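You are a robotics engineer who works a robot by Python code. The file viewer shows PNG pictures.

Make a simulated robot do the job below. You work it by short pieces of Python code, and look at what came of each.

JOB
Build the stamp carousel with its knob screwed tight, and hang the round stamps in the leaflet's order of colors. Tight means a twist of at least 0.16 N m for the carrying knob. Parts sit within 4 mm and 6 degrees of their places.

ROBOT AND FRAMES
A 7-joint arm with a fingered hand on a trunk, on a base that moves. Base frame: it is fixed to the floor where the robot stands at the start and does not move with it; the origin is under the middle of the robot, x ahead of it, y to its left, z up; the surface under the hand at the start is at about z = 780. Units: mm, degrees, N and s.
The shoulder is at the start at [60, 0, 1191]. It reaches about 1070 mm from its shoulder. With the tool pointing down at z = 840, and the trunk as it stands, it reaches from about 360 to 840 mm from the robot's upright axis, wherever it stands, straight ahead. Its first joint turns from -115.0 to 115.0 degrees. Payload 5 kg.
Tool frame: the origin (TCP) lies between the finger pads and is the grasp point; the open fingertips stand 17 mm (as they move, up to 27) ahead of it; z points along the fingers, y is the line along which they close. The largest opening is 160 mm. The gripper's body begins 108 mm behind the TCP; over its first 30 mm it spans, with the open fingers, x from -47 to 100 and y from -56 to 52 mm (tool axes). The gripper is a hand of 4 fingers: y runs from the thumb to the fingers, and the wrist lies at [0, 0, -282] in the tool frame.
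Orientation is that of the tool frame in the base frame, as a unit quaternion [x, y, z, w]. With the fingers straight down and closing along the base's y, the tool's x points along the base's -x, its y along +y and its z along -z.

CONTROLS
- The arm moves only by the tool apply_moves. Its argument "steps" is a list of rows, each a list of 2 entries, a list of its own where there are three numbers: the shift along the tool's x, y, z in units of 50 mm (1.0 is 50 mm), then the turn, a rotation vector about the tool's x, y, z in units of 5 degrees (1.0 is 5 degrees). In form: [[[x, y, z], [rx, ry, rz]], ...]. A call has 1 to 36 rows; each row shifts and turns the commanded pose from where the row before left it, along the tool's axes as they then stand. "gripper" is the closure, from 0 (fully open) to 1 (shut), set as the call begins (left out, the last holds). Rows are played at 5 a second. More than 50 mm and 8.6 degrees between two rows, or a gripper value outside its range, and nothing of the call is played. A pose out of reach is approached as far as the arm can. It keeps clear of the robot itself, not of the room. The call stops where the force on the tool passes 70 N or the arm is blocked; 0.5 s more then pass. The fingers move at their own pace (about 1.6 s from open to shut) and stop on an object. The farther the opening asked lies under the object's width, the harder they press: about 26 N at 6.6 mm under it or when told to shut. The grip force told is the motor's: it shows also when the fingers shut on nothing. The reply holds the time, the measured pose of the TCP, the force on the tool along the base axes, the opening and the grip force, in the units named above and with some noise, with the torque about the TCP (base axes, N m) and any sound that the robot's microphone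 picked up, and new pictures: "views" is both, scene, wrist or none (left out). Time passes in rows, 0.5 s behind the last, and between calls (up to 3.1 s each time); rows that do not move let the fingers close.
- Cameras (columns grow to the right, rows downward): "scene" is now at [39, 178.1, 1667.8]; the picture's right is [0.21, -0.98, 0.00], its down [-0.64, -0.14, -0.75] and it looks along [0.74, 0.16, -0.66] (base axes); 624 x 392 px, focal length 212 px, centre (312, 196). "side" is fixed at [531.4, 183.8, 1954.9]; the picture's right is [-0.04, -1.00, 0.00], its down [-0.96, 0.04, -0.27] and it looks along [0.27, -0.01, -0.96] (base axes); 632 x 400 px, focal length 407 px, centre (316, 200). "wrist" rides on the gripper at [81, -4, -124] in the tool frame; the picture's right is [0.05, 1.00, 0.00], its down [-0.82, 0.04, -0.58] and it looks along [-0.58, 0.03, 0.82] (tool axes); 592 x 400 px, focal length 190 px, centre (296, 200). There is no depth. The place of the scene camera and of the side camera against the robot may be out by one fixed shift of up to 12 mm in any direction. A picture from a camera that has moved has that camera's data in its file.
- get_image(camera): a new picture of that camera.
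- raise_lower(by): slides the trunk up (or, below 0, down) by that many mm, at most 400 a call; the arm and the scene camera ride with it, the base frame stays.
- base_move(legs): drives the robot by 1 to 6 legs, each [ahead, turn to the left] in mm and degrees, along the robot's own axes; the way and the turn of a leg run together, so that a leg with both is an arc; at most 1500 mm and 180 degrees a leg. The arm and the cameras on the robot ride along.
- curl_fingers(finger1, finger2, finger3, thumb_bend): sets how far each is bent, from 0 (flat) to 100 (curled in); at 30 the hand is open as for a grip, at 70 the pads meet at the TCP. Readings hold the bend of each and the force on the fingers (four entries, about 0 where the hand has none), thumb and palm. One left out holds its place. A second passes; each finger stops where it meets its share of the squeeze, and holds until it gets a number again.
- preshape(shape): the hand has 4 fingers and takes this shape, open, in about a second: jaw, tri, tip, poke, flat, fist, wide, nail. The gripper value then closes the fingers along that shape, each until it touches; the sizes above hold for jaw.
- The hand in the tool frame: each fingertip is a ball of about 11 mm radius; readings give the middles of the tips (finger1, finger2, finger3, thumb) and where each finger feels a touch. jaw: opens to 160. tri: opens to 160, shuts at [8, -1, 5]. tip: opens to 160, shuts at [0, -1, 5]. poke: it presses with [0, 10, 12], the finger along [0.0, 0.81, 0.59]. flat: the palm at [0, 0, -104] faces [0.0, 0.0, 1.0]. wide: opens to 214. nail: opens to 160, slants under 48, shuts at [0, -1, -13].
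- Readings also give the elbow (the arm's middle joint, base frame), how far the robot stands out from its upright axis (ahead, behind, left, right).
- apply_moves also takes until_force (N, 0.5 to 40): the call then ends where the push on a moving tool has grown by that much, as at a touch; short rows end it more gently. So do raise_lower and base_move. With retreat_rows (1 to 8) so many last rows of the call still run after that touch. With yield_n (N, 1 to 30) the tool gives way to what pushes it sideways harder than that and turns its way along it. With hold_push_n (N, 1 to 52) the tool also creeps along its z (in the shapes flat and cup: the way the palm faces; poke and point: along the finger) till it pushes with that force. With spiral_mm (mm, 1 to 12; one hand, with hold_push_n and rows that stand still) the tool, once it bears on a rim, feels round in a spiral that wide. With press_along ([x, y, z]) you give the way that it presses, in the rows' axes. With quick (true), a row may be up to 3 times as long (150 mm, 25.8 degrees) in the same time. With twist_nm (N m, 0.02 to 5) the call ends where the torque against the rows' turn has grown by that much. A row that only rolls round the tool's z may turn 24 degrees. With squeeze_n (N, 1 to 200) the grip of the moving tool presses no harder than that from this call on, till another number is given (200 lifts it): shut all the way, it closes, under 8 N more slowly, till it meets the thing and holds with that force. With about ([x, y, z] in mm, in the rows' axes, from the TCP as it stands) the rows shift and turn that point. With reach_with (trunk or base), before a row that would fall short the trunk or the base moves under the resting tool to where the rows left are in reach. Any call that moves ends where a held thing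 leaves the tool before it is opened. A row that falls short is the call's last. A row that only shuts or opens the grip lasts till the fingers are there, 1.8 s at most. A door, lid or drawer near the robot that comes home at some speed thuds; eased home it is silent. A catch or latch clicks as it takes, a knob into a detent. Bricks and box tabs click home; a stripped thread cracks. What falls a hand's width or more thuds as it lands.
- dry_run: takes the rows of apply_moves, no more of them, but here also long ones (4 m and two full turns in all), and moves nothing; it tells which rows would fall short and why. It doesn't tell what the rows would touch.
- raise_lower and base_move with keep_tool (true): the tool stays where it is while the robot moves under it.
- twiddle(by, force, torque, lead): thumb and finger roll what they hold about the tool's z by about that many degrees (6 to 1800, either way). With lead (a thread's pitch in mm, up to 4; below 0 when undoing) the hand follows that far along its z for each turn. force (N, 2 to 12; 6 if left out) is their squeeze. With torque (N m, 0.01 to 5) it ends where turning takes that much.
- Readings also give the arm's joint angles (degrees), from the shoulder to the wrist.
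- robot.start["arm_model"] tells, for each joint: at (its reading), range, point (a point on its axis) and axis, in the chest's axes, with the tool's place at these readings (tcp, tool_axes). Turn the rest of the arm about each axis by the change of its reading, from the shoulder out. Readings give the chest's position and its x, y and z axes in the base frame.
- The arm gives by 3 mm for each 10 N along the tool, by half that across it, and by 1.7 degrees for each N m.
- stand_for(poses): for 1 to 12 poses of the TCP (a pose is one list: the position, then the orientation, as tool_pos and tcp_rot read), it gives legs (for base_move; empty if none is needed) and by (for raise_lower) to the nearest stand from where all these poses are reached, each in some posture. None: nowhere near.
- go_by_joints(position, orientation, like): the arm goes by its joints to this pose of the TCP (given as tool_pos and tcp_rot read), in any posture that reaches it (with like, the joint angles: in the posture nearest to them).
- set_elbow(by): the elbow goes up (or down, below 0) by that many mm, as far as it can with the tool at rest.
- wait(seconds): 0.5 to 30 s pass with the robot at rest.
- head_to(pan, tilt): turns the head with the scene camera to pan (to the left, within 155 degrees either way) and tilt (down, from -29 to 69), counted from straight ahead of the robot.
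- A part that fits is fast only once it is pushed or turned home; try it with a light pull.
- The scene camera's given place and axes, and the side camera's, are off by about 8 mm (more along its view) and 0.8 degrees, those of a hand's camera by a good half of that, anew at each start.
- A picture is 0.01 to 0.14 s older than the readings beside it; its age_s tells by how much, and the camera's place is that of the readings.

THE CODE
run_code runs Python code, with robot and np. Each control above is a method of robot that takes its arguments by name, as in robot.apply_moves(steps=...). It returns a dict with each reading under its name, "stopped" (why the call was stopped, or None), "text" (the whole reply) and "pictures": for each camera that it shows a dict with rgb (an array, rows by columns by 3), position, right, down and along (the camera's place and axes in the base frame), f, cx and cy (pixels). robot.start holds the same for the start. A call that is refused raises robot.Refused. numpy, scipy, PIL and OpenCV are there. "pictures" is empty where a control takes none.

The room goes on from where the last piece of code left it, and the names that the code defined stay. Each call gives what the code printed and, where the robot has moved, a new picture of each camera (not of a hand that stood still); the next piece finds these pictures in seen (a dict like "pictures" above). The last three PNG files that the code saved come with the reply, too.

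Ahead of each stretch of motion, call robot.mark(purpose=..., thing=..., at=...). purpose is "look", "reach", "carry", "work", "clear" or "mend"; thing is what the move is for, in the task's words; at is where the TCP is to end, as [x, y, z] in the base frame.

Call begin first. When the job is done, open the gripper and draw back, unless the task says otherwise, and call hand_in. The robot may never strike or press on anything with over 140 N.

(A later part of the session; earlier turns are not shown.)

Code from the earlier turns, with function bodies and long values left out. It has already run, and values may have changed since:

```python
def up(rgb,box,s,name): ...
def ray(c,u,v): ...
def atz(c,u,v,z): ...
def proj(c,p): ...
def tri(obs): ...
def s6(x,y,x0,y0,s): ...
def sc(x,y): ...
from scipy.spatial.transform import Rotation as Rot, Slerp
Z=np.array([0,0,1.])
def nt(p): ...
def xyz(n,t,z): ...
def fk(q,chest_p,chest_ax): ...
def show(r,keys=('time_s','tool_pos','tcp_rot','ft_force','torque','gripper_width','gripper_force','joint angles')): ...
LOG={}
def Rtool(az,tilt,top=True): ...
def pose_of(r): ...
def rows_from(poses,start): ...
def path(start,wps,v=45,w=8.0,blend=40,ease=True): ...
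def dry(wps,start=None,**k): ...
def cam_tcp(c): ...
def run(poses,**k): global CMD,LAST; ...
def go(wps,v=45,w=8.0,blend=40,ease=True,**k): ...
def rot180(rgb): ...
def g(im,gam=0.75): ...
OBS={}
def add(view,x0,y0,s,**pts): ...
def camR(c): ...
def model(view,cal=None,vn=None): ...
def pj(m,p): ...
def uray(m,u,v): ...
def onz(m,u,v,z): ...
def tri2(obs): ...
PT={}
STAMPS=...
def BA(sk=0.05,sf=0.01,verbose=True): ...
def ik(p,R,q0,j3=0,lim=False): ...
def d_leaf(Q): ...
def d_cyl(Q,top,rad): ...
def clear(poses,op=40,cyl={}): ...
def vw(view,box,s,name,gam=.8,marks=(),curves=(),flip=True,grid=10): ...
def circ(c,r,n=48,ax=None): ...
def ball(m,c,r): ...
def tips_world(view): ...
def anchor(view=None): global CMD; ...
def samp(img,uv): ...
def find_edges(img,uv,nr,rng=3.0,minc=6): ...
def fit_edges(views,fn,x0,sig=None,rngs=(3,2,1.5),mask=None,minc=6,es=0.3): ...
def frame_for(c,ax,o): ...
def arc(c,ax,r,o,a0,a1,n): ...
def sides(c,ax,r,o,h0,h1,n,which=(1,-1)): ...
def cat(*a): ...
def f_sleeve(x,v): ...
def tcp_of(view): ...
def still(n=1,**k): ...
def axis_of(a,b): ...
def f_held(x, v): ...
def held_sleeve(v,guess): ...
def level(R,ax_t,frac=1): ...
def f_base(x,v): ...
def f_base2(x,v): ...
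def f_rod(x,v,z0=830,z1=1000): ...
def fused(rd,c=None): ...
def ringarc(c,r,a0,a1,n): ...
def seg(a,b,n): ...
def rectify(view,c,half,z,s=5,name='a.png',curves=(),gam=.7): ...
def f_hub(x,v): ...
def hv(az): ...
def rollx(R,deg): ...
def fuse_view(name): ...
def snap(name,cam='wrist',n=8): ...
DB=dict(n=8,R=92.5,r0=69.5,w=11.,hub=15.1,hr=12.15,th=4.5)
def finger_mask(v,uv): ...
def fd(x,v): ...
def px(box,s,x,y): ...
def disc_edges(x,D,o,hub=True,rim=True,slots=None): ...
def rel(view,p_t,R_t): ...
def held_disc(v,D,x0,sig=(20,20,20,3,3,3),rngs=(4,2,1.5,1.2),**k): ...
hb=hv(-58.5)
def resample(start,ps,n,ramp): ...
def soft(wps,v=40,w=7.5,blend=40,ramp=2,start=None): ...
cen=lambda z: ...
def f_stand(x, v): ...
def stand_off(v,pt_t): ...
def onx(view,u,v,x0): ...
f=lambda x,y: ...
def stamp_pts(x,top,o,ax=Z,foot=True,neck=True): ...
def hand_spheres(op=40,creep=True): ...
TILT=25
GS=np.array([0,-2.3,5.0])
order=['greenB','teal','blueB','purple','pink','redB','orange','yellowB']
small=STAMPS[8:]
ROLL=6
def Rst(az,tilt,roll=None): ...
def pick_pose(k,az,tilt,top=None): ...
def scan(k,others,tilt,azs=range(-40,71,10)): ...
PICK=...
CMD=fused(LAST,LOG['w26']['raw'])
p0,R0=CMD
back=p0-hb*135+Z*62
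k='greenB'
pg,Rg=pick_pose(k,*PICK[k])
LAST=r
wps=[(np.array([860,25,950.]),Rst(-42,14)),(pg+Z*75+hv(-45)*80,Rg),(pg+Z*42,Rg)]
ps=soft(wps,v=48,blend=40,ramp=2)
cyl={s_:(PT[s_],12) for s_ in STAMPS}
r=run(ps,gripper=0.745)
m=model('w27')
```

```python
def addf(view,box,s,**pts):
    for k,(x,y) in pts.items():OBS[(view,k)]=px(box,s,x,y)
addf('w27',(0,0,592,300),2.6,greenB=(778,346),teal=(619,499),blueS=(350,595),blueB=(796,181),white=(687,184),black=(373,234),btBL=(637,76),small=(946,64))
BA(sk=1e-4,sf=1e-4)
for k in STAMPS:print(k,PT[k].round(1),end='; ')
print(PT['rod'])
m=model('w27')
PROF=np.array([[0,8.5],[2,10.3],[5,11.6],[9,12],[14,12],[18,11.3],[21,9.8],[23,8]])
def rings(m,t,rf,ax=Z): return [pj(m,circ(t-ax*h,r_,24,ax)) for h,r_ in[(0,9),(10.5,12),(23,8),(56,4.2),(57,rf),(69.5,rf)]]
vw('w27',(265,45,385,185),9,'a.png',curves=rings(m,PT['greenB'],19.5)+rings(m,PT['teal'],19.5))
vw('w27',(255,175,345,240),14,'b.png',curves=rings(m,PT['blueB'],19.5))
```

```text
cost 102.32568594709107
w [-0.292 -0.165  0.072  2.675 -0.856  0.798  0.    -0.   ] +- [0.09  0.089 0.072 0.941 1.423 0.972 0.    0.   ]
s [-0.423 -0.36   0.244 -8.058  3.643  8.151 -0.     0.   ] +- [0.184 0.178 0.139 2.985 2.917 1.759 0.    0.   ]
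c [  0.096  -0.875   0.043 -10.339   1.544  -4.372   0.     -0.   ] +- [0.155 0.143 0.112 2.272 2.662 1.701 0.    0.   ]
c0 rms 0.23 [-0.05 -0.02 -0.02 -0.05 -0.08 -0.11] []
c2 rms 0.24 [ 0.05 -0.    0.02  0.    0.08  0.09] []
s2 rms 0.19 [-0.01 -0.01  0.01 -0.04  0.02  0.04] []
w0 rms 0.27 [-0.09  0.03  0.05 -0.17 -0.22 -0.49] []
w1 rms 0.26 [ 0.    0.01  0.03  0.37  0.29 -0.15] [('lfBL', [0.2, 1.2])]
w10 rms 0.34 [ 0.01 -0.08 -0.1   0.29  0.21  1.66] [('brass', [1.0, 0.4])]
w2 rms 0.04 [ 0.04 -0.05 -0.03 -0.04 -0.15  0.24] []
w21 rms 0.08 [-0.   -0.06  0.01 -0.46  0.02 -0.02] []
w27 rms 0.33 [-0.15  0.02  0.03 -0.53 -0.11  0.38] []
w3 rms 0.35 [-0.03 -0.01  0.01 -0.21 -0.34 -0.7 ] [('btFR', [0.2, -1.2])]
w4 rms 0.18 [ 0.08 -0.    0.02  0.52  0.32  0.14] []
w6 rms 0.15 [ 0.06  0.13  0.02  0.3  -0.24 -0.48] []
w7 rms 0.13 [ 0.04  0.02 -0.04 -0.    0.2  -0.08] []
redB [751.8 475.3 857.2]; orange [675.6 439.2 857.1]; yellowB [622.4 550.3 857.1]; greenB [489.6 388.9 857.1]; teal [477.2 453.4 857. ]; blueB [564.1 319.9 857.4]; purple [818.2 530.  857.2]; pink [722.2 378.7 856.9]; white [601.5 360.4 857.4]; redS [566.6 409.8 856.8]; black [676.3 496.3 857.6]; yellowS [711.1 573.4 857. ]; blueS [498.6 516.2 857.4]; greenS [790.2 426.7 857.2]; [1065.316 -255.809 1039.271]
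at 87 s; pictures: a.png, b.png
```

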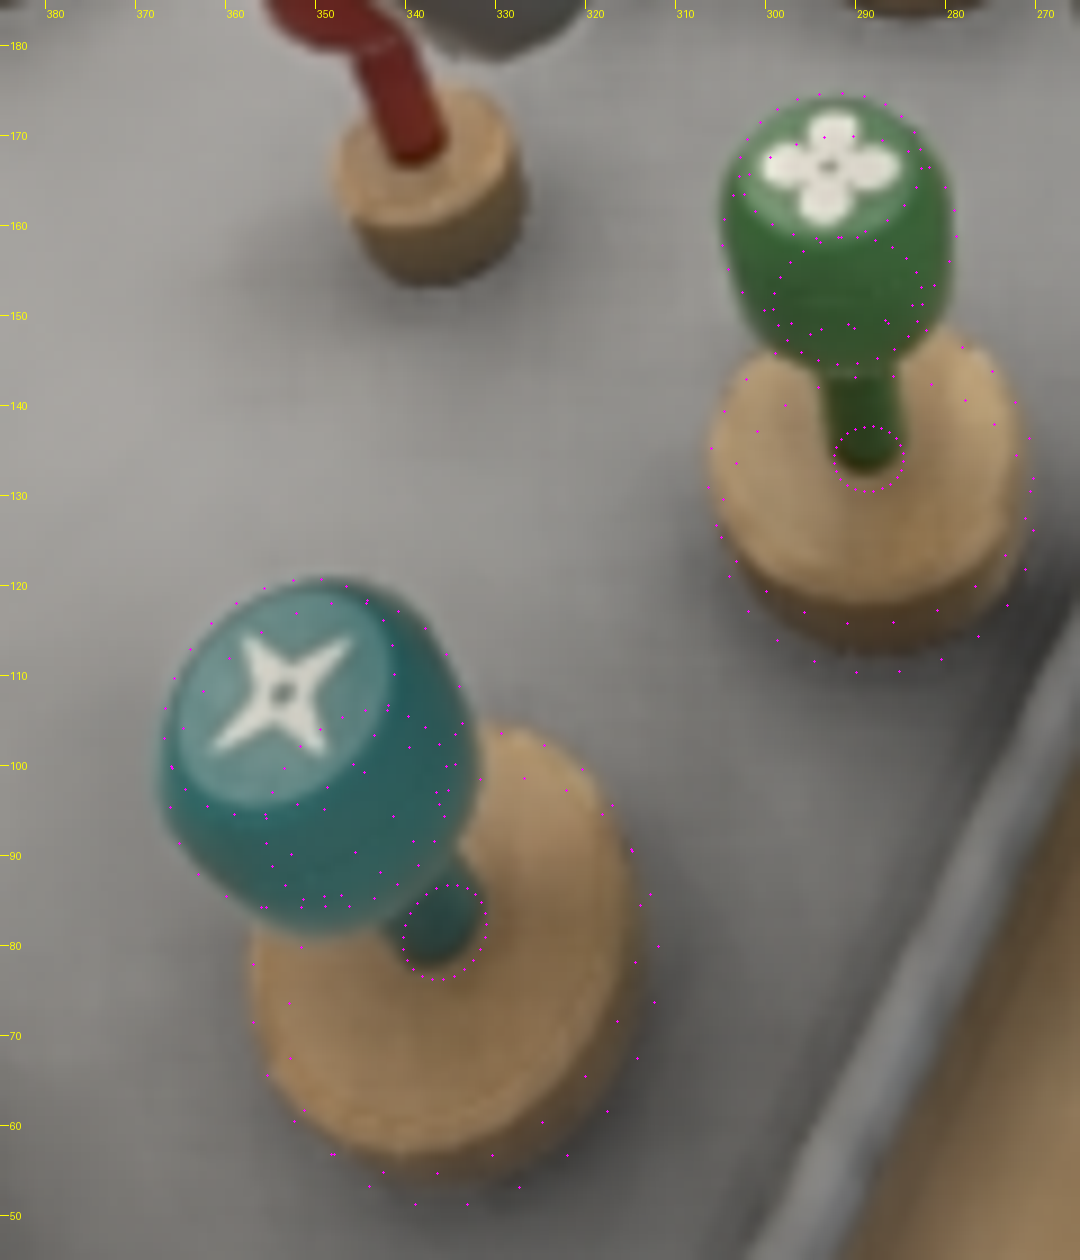

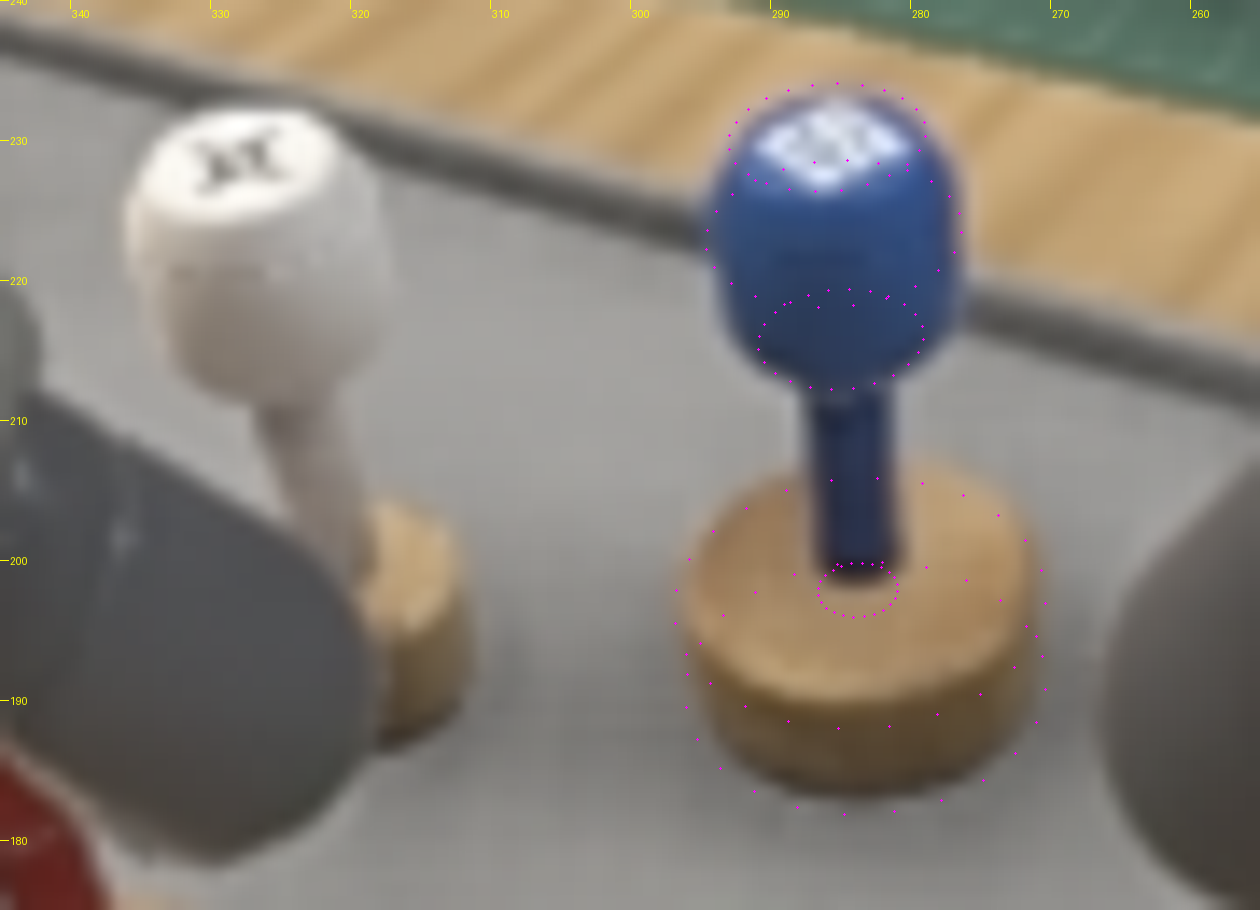

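```python
SP=dict(rt=9.,rk=12.,hl=21.,rl=9.6,rn=4.2,hf=52.5,rfB=19.,rfS=13.)
def stamp_edges(top,ax,o,rf,P_=None,barrel=True,foot=True):
    P_=P_ or SP;top=np.array(top)
    d=o-(top-ax*25);el=np.arcsin((d@ax)/np.linalg.norm(d));tn=max(np.tan(el),0.05)
    parts=[arc(top,ax,P_['rt'],o,0,345,24),arc(top-ax*P_['hl'],ax,P_['rl'],o,-55,55,10)]
    if barrel:parts.append(sides(top,ax,P_['rk'],o,-13.5,-9,5))
    h0=min(P_['hl']+P_['rl']*tn+2,P_['hf']-3)
    parts.append(sides(top,ax,P_['rn'],o,-P_['hf']+1,-h0,8))
    if foot:parts+=[arc(top-ax*P_['hf'],ax,rf,o,-115,115,30)]
    return cat(*parts)
names=['greenB','teal','blueB'];keys=['rt','rk','hl','rl','rn','hf','rfB']
def fs(x,v):
    P_=dict(SP,**dict(zip(keys,x[6:13])));o=model(v)[0]
    return cat(*[stamp_edges([x[2*i],x[2*i+1],x[13]],Z,o,P_['rfB'],P_) for i in range(3)])
x0=[*np.concatenate([PT[k][:2] for k in names]),*[SP[k] for k in keys],856.8]
x,sd,inf=fit_edges(['w27'],fs,x0,sig=[3]*6+[1,1,.5,1,1,3,2,.2],rngs=(2.5,1.5,1.2),minc=5);print(x,sd.round(2),inf['med'],inf['inl'])
SP.update(dict(zip(keys,x[6:13])));ZT=856.8
m=model('w27');vw('w27',(265,45,385,240),6,'a.png',curves=[pj(m,fs(x,'w27')[0])])
def rfoot(k): return SP['rfS'] if k in small else SP['rfB']
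def find_stamp(v,k,x0=None):
    x0=PT[k][:2] if x0 is None else x0
    x,sd,inf=fit_edges([v],lambda x,v:stamp_edges([x[0],x[1],x[2]],Z,model(v)[0],rfoot(k)),[*x0,ZT],sig=[4,4,.7],rngs=(4,2,1.3),minc=5,mask=finger_mask)
    print(v,k,x.round(1),'vs map',(x[:2]-PT[k][:2]).round(1),inf['n'],round(inf['med'],2),round(inf['inl'],2));return x
t=find_stamp('w27','greenB')
```

```text
[490.035 388.807 477.438 453.262 564.718 319.128   8.639  11.699  20.761  10.975   4.58   54.045  18.657 856.806] [0.17 0.11 0.13 0.04 0.31 0.24 0.06 0.06 0.35 0.16 0.05 0.24 0.07 0.2 ] 0.17341571810662015 0.9428571428571428
w27 greenB [490.2 388.7 856.3] vs map [ 0.6 -0.3] 76 0.15 0.93
at 87 s; pictures: a.png
```

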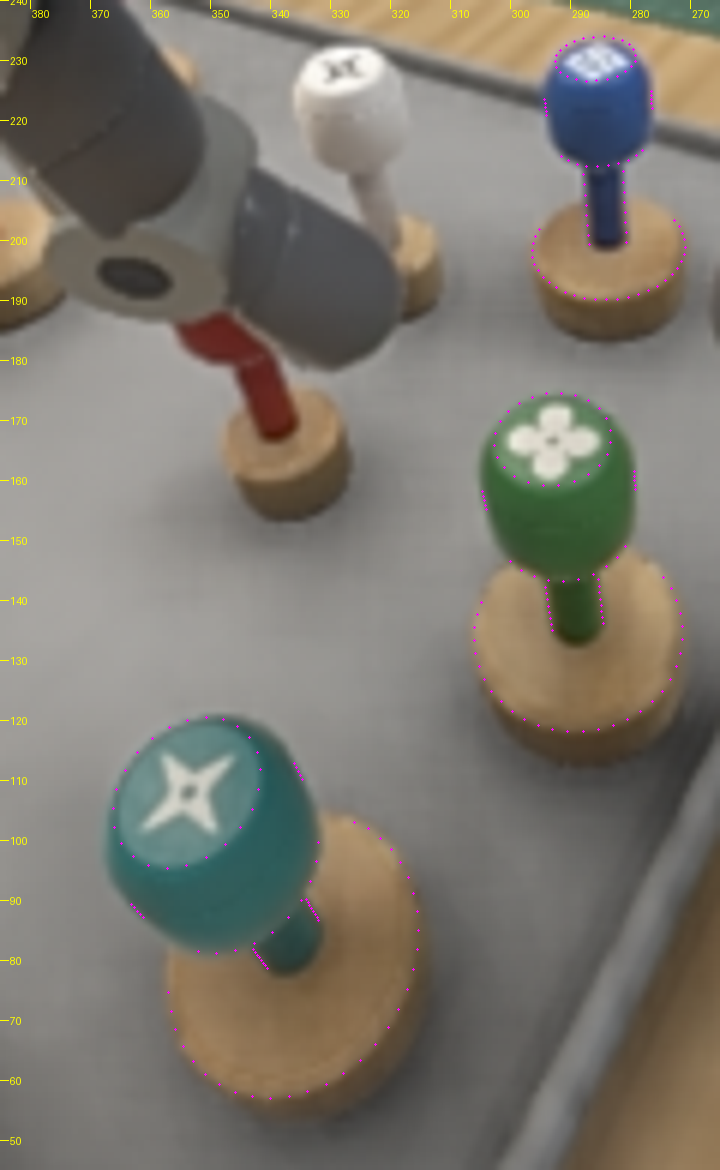

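```python
VC=[27]
def nsnap(n=8):
    VC[0]+=1;v='w%d'%VC[0];snap(v,n=n);return v
def g_off(v,t):
    p,R=tcp_of(v);h=R@np.array([0,0,1.]);l=R[:,1].copy();l[2]=0;l/=np.linalg.norm(l);a=np.cross(l,Z)
    d=np.array(t)-Z*11-(p+R@GS);print('  knob from pinch: ahead %.1f left %.1f up %.1f'%(d@a,d@l,d[2]));return d,a,l
def held_stamp(v,k,top_t,ax_t=None):
    p,R=tcp_of(v);a_=Z if ax_t is None else R@ax_t
    fn=lambda x,v:stamp_edges(x[:3],axis_of(x[3],x[4]),model(v)[0],rfoot(k),barrel=False)
    x,sd,inf=fit_edges([v],fn,[*(p+R@top_t),-np.degrees(a_[1]),np.degrees(a_[0])],sig=[2,2,2,4,4],rngs=(4,2.5,1.5,1.2),minc=5)
    ax=axis_of(x[3],x[4]);l=R[:,1].copy();l[2]=0;l/=np.linalg.norm(l);a=np.cross(l,Z)
    print(v,k,'top',x[:3].round(1),'knob rel pinch(tool)',(R.T@(x[:3]-ax*11-p)-GS).round(1),'lean ahead %.1f left %.1f'%(np.degrees(ax@a),np.degrees(ax@l)),'sd',sd.round(1),inf['n'],round(inf['med'],2),round(inf['inl'],2))
    return R.T@(x[:3]-p),R.T@ax,fn(x,v)[0]
k='greenB'
d,a,l=g_off('w27',t)
r=run(soft([(CMD[0]+d*[1,1,.4],CMD[1]),(CMD[0]+d,CMD[1])],v=14,blend=8,ramp=1),squeeze_n=12)
v=nsnap();t=find_stamp(v,k,t[:2]);d,a,l=g_off(v,t)
if abs(d@a)<2.2 and abs(d@l)<3 and abs(d[2])<2.5:
    r=robot.curl_fingers(finger2=80,thumb_bend=80);LAST=r;show(r);print(r['fingertips'],r['finger forces'],r['bend'])
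    v=nsnap();p,R=tcp_of(v);top_t,ax_t,E=held_stamp(v,k,R.T@(t-p))
    vw(v,(230,120,360,230),9,'a.png',curves=[pj(model(v),E)])
```

```text
knob from pinch: ahead -1.1 left 4.7 up -38.3
err [-1.3 -2.1 -3.3] 0.19 stopped: None | time_s=88.0 tool_pos=[490.8, 392.2, 851.0] tcp_rot=[0.346, 0.931, 0.013, 0.117] ft_force=[0.3, 0.5, 0.1] torque=[0.01, -0.01, -0.02] gripper_width=40.4 gripper_force=0.1 joint angles=[-39.7, 49.7, 25.3, 99.8, -64.0, 51.5, 47.4]
   extra {"joints allow a turn about the tool's z of": [210.0, -220.0]}
w28 greenB [489.5 389.5 857. ] vs map [-0.2  0.6] 77 0.13 0.92
  knob from pinch: ahead -0.5 left -1.6 up 0.1
stopped: None | time_s=89.8 tool_pos=[490.9, 391.7, 850.8] tcp_rot=[0.345, 0.931, 0.013, 0.117] ft_force=[0.0, -0.3, 0.4] torque=[-0.05, -0.05, 0.03] gripper_width=130.3 gripper_force=6.8 joint angles=[-39.7, 49.6, 25.2, 99.9, -64.0, 51.3, 47.5]
   extra {'mean force': [0.08, -0.18, 0.0], 'touch': [None, [0.7, 17.9, 3.7], None, [0.8, -5.4, 2.5]]}
[[29.4, 124.0, -15.0], [0.3, 25.1, 4.9], [-29.8, 125.6, -14.7], [-0.1, -16.4, 2.2]] [0.1, 6.6, 0.1, 0.0, 6.6, 0.0] [2.0, 63.0, 2.0, 66.0]
w29 greenB top [493.5 388.5 853.1] knob rel pinch(tool) [-1.1  0.3  4.7] lean ahead 3.1 left 0.9 sd [0.7 0.5 0.7 0.4 0.5] 38 0.33 0.76
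at 90 s; pictures: scene, wrist, side, a.png
```

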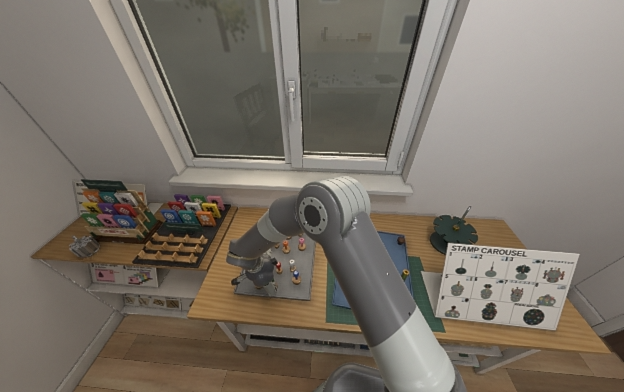

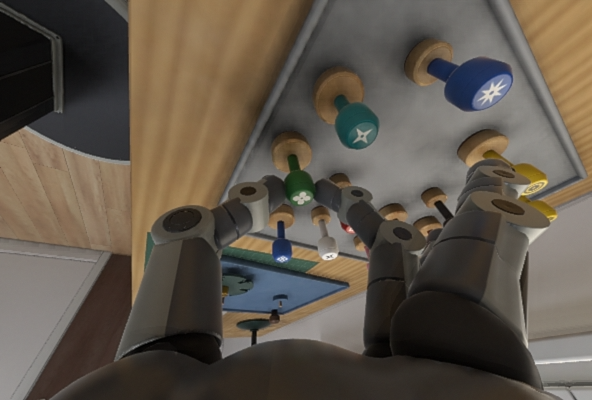

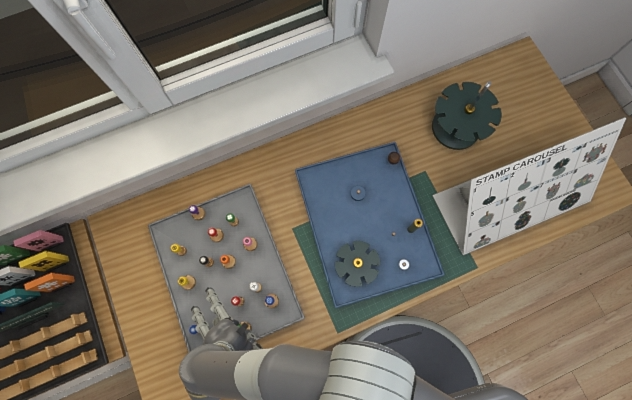

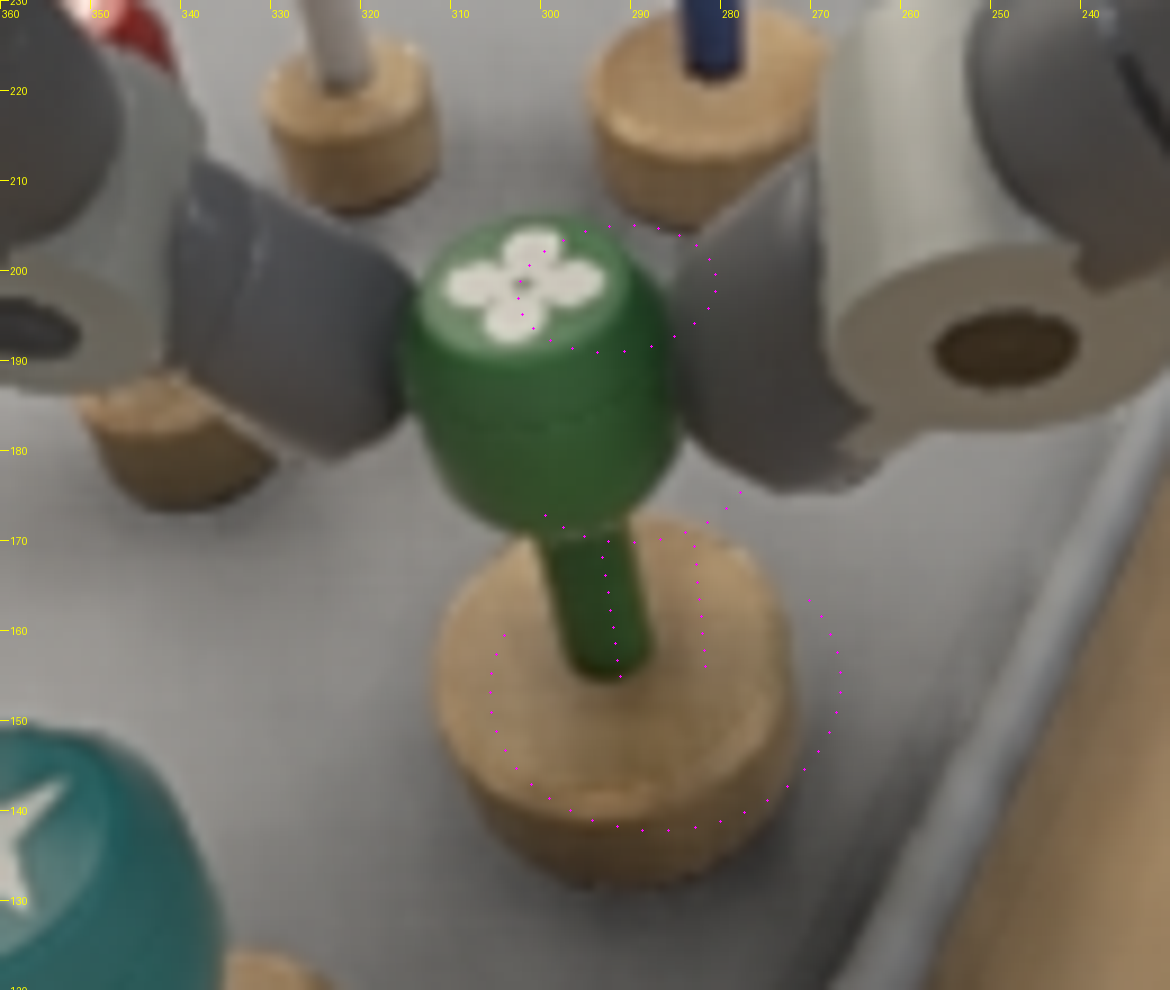

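```python
def pinch_c(rd):
    ft=np.array(rd['fingertips']);return (ft[1]+ft[3])/2+[0,1.2,0]
def held_stamp(v,k,top_t=None,ax_t=None):
    p,R=tcp_of(v);a_=Z if ax_t is None else R@ax_t;pc=pinch_c(LOG[v]['read'])
    fn=lambda x,v:stamp_edges(x[:3],axis_of(x[3],x[4]),model(v)[0],rfoot(k),barrel=False)
    l=R[:,1].copy();l[2]=0;l/=np.linalg.norm(l);a=np.cross(l,Z);best=None
    for da,dl in((0,0),(4,0),(-4,0),(0,4),(0,-4),(8,0),(-8,0)):
        ai=a_+np.radians(da)*a+np.radians(dl)*l;ai/=np.linalg.norm(ai)
        t0=p+R@pc+ai*11 if top_t is None else p+R@top_t-a_*11+ai*11
        x,sd,inf=fit_edges([v],fn,[*t0,-np.degrees(ai[1]),np.degrees(ai[0])],sig=[1.5,1.5,1.5,6,6],rngs=(4,2.5,1.5,1.2),minc=5)
        sc_=inf['n']*inf['inl']-20*inf['med']
        if best is None or sc_>best[0]:best=(sc_,x,sd,inf)
    _,x,sd,inf=best;ax=axis_of(x[3],x[4])
    print(v,k,'top',x[:3].round(1),'knob-pinch(tool)',(R.T@(x[:3]-ax*11-p)-pc).round(1),'pinch y %.1f lean ahead %.1f left %.1f'%(pc[1],np.degrees(ax@a),np.degrees(ax@l)),'sd',sd.round(1),inf['n'],round(inf['med'],2),round(inf['inl'],2))
    return R.T@(x[:3]-p),R.T@ax,fn(x,v)[0]
top_t,ax_t,E=held_stamp(v,k)
vw(v,(230,120,360,230),9,'a.png',curves=[pj(model(v),E)])
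```

```text
w29 greenB top [494.  397.6 859.3] knob-pinch(tool) [ 2.2 -0.1 -0.2] pinch y 5.6 lean ahead -0.9 left 3.2 sd [0.5 0.2 0.4 0.2 0.4] 72 0.13 0.97
at 90 s; pictures: a.png
```

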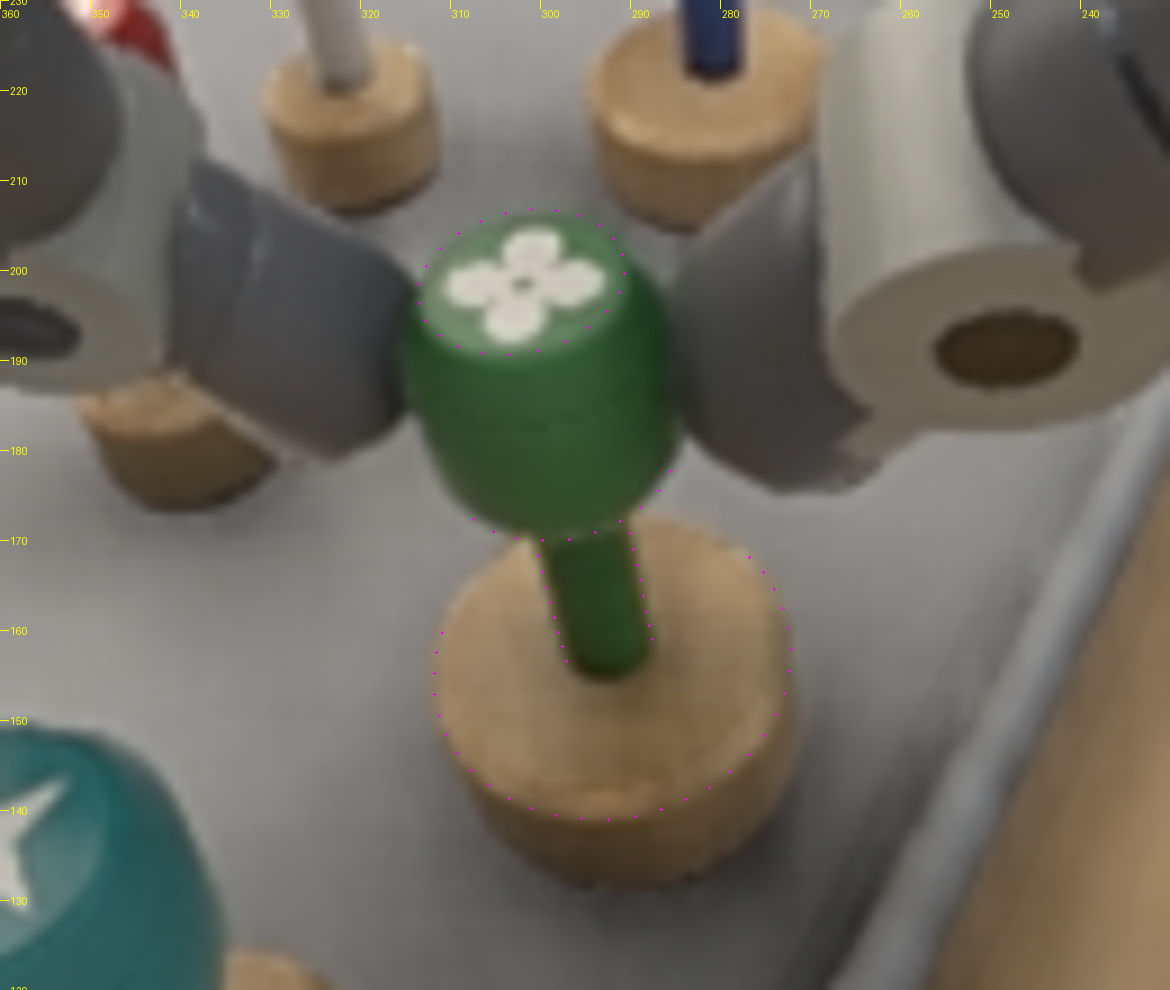

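```python
AX=np.array([1065.5,-255.8]);ZP=893.2;KB=23.5
def slot_side(D,zp,spin0):
    VC[0]+=1;v='s%d'%VC[0];snap(v,'side',6);best=None
    for s0 in spin0+np.array([0,-3,3]):
        x,sd,inf=fit_edges([v],lambda x,v:disc_edges(x,D,model(v)[0],hub=False),[*AX,zp,0,0,s0],sig=[2,2,.1,.01,.01,5],rngs=(1.5,1.2,1))
        sc_=inf['n']*inf['inl']-50*inf['med']
        if best is None or sc_>best[0]:best=(sc_,x,inf)
    print('side disc',best[1].round(1),best[2]['n'],round(best[2]['med'],2));return best[1]
xs_=slot_side(DB,ZP,8)
def at_slot(phi,rad,ztop,R,top_t,c=None):
    c=AX if c is None else c
    return np.array([*(c[:2]+rad*hv(phi)[:2]),ztop])-R@top_t,R
def yawR(R,deg): return Rot.from_rotvec(Z*np.radians(deg)).as_matrix()@R
def carry_path(k,top_t,ax_t,phi,rad,ztop,head,lift=78):
    p0,R0=CMD;Re=level(yawR(R0,head-PICK[k][0]),ax_t)
    pe,_=at_slot(phi,rad,ztop,Re,top_t)
    Rm=Rot.from_matrix([R0,Re]).mean([.15,.85]).as_matrix()
    zc=p0[2]+lift+12;u=np.array([*(np.array([900,-40])-p0[:2]),0]);u/=np.linalg.norm(u)
    return [(p0+Z*(lift-12),R0),(np.array([*(p0+u*35)[:2],zc]),R0),(np.array([900,-40,max(zc-8,pe[2]+5)]),Rm),(pe+hv(phi)*45+Z*3,Re),(pe,Re)]
def foot_clear(ps,top_t,ax_t,others):
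    best=99
    for p,R in ps:
        Q=np.array([p+R@(top_t-ax_t*h) for h in(60,66)])
        for o in others:
            dr=np.linalg.norm(Q[0,:2]-PT[o][:2])-19-12;dz=(p+R@(top_t-ax_t*72))[2]-PT[o][2]
            best=min(best,max(dr,dz))
    return round(best)
LEFT=[s_ for s_ in STAMPS if s_!=k]
phi=xs_[5]+135
wps=carry_path(k,top_t,ax_t,phi,112,ZP+KB+5.5,phi-180)
ps=soft(wps,v=46,blend=22,ramp=2)
print(len(ps),clear(ps,24,{s_:(PT[s_],12) for s_ in LEFT}),foot_clear(ps,top_t,ax_t,LEFT))
robot.mark(purpose='carry',thing='big green stamp into its slot',at=at_slot(phi-45,73.3,ZP+KB,wps[-1][1],top_t)[0].round().tolist())
r=run(ps)
v=nsnap(10);top_t,ax_t,E=held_stamp(v,k,top_t,ax_t)
up(rot180(g(LOG[v]['rgb'],.8)),(100,60,500,330),3.8,'a.png')
```

```text
side disc [1064.5 -255.3  893.2   -0.    -0.     7.9] 157 0.33
21 {'leaf': (39, 17, 27), 'teal': (27, 0, 2), 'redS': (22, 0, 25), 'blueS': (22, 0, 17)} 21
err [ 0.4 -2.2 -1.1] 0.19 stopped: None | time_s=94.5 tool_pos=[974.3, -196.1, 912.9] tcp_rot=[0.324, 0.938, 0.043, 0.118] ft_force=[-0.8, -1.3, -0.8] torque=[0.0, 0.01, 0.0] gripper_width=130.2 gripper_force=6.4 joint angles=[39.4, 54.9, 31.6, 79.7, -48.7, 46.7, -47.6]
   extra {'touch': [None, [1.3, 18.1, 3.9], None, [0.6, -5.8, 3.4]], "joints allow a turn about the tool's z of": [290.0, -130.0]}
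w31 greenB top [ 977.1 -189.2  920. ] knob-pinch(tool) [ 1.9 -0.3  0.7] pinch y 5.9 lean ahead -1.1 left 0.9 sd [0.5 0.2 0.5 0.2 0.4] 60 0.22 0.92
at 94 s; pictures: scene, wrist, side, a.png
```

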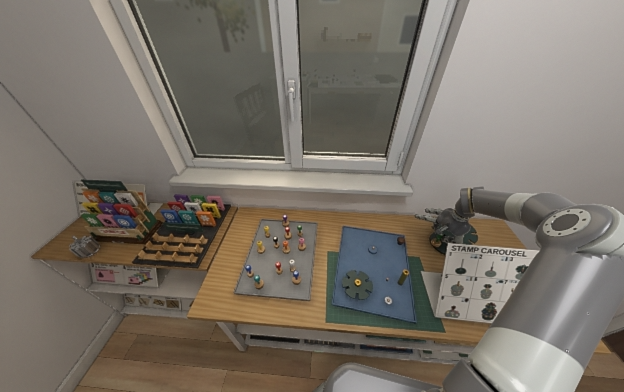

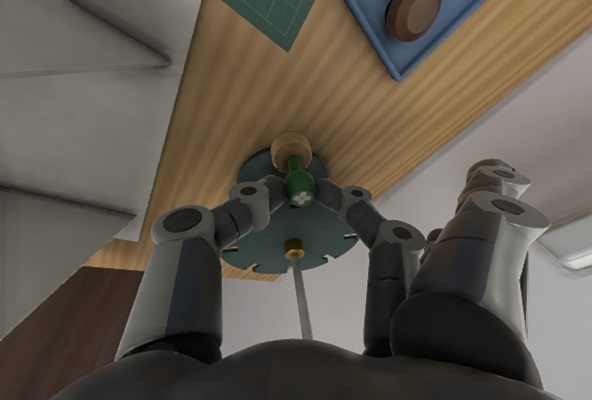

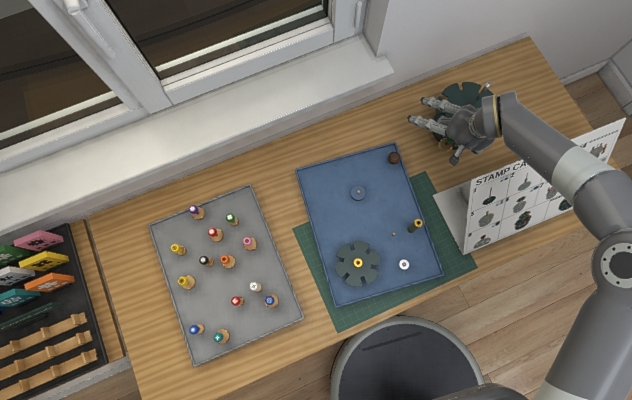

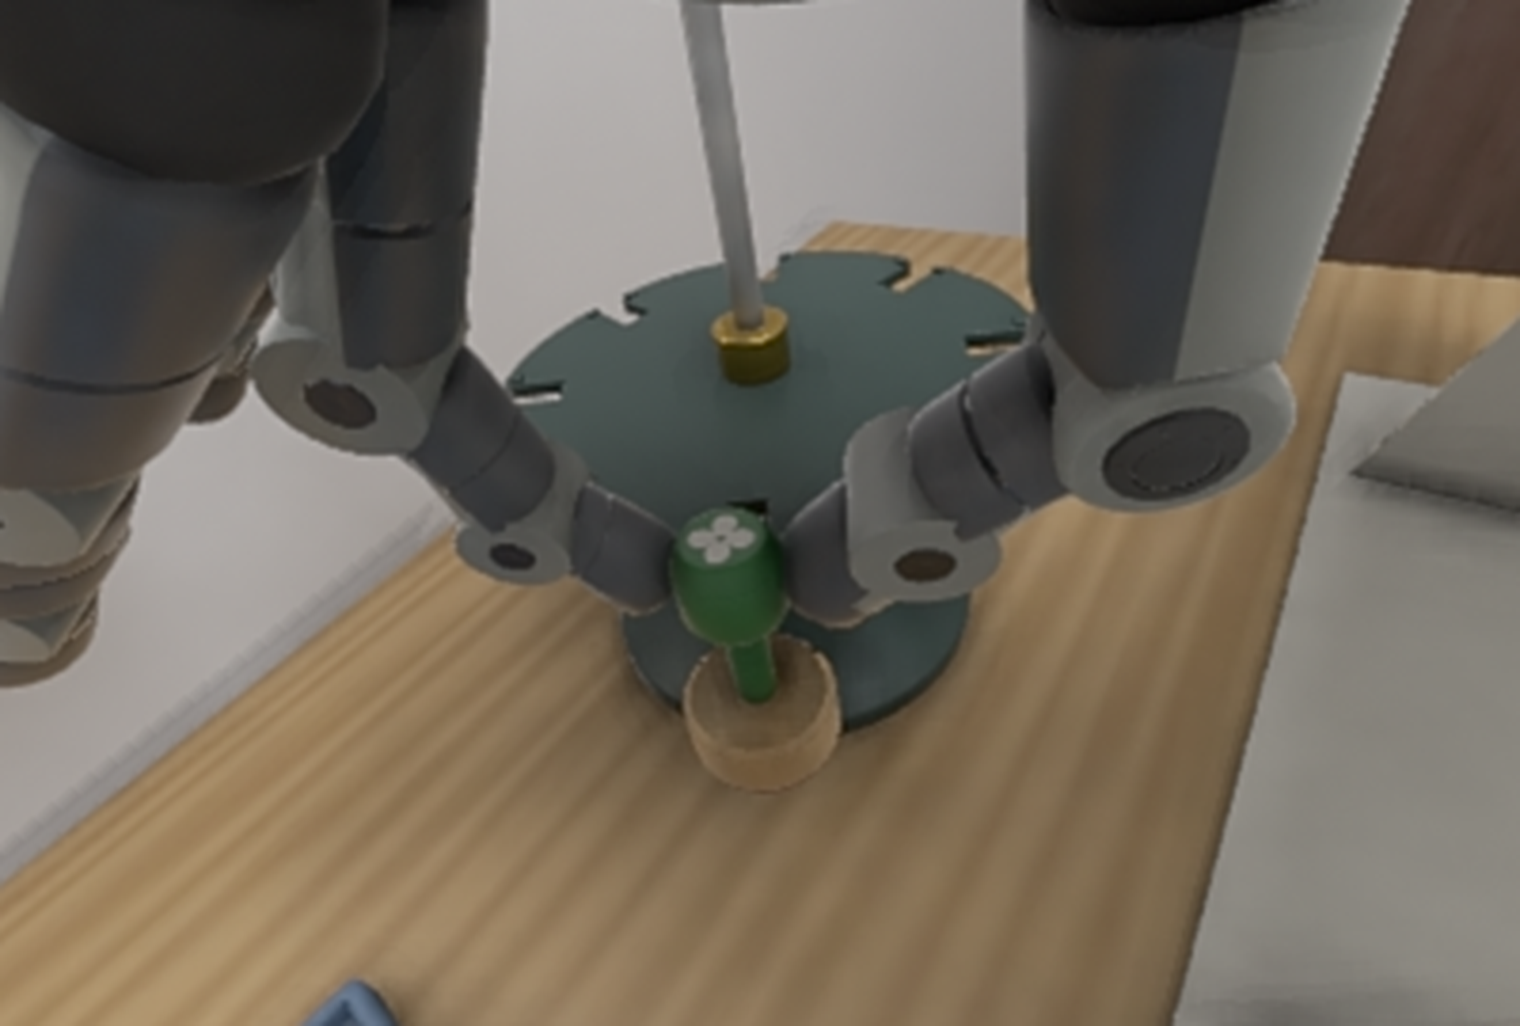

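```python
HUNG=[]   # (name, slot index offset from the disc's spin, tier)
def body_mask(v,uv,tops):
    m=model(v);ok=finger_mask(v,uv)
    for t,ax,lo in tops:
        for h,r_ in[(4,12.5),(11,13),(18,12.5)]+([(26,6),(34,6),(42,6),(50,6),(57,20),(66,20)] if lo else []):
            q=t-ax*h;dep=(q-m[0])@m[1][:,2]
            if dep<20:continue
            c=pj(m,q);ok&=np.linalg.norm(uv-c,axis=1)>r_*m[2]/dep*(1+.3*np.sum((c-[m[3],m[4]])**2)/m[2]**2)+1.5
    return ok
def disc_on_rod(v,D,zp,spin0,held=None,hung=(),rs=73.3,draw=None):
    p,R=tcp_of(v);best=None
    for s0 in spin0+np.array([0,-2.5,2.5,-5,5]):
        tops=[(np.array([*(AX+rs*hv(s0+a)[:2]),zp+KB]),Z,False) for a in hung]
        if held is not None:tops.append((p+R@held[0],R@held[1],True))
        fn=lambda x,v:disc_edges(x,D,model(v)[0])
        x,sd,inf=fit_edges([v],fn,[*AX,zp,0,0,s0],sig=[1.5,1.5,.7,.7,.7,5],rngs=(3,2,1.3,1.1),minc=5,mask=lambda v,uv:body_mask(v,uv,tops))
        sc_=inf['n']*inf['inl']-30*inf['med']
        if best is None or sc_>best[0]:best=(sc_,x,sd,inf)
    _,x,sd,inf=best;print(v,'disc',x.round(1),'sd',sd.round(1),inf['n'],round(inf['med'],2),round(inf['inl'],2))
    return x,inf
def neck_rel(v,xdisc,phi,top_t,ax_t):
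    p,R=tcp_of(v);t=p+R@top_t;ax=R@ax_t;dn=axis_of(xdisc[3],xdisc[4])
    n_=t-ax*(t[2]-xdisc[2]+2)/ax[2];d=n_-xdisc[:3];kb=t-ax*KB-xdisc[:3]
    out=dict(rad=d@hv(phi),tan=d@hv(phi+90),krad=kb@hv(phi),gap=kb@dn)
    print('  neck radial %.1f tangential %.1f | knob radial %.1f, over plate %.1f'%(out['rad'],out['tan'],out['krad'],out['gap']));return out
xd,inf=disc_on_rod(v,DB,ZP,8,(top_t,ax_t))
phi=xd[5]+135;nr=neck_rel(v,xd,phi,top_t,ax_t)
vw(v,(200,130,400,290),7,'a.png',gam=.7,curves=[pj(model(v),disc_edges(xd,DB,model(v)[0])[0]),pj(model(v),E)])
print(nt(np.array(LAST['elbow'])))
```

```text
w31 disc [1063.7 -254.3  893.9   -0.1    0.1    7.9] sd [0.4 0.3 0.2 0.1 0.1 0.2] 99 0.2 0.97
  neck radial 107.8 tangential 0.8 | knob radial 107.9, over plate 2.6
[ 440.748 -445.858 1388.2  ]
at 94 s; pictures: a.png
```

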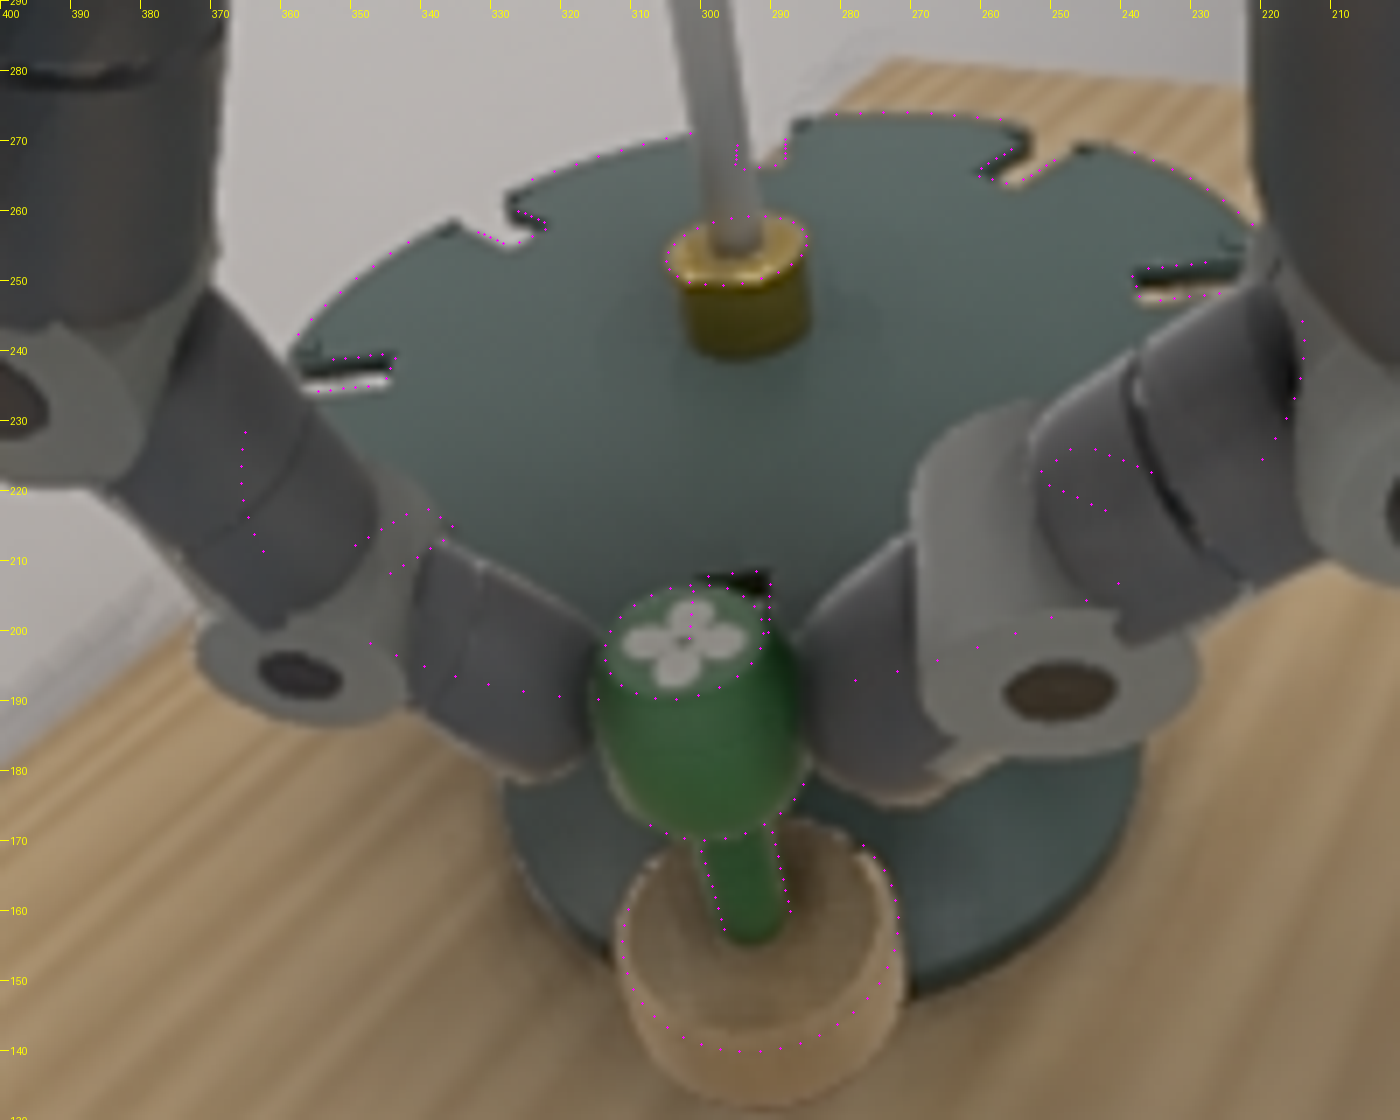

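```python
p0,R0=CMD
e=hv(phi);tt=hv(phi+90)
pa=p0-tt*nr['tan']+Z*(7-nr['gap'])
L=nr['krad']-73.3
ps=[(p0+(pa-p0)*f_-e*d,R0) for f_,d in((.6,2.5),(1,6.5))]+[(pa-e*d,R0) for d in np.linspace(6.5,L,7)[1:]]
r=run(ps,until_force=3)
v=nsnap(10);top_t,ax_t,E=held_stamp(v,k,top_t,ax_t)
xd,inf=disc_on_rod(v,DB,ZP,xd[5],(top_t,ax_t));phi=xd[5]+135;nr=neck_rel(v,xd,phi,top_t,ax_t)
vw(v,(200,110,400,280),7,'a.png',gam=.7,curves=[pj(model(v),disc_edges(xd,DB,model(v)[0])[0]),pj(model(v),E)])
```

```text
err [-0.8 -0.6 -0.3] 0.22 stopped: None | time_s=96.6 tool_pos=[1001.1, -214.8, 918.2] tcp_rot=[0.324, 0.938, 0.043, 0.119] ft_force=[0.6, 0.5, 0.2] torque=[-0.03, -0.03, 0.0] gripper_width=130.2 gripper_force=6.1 joint angles=[39.0, 58.4, 31.7, 71.4, -48.5, 51.7, -53.4]
   extra {'touch': [None, [1.0, 18.6, 3.9], None, [1.7, -6.1, 3.4]], "joints allow a turn about the tool's z of": [290.0, -120.0]}
w32 greenB top [1005.6 -209.5  921.7] knob-pinch(tool) [ 0.7 -0.3  4.8] pinch y 5.9 lean ahead -6.0 left -2.5 sd [0.8 0.4 0.8 0.3 0.5] 51 0.28 0.9
w32 disc [1063.1 -255.   894.5   -0.     0.4    7.5] sd [0.3 0.2 0.3 0.1 0.1 0.2] 79 0.21 1.0
  neck radial 70.3 tangential -2.3 | knob radial 70.9, over plate 3.5
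at 97 s; pictures: scene, wrist, side, a.png
```

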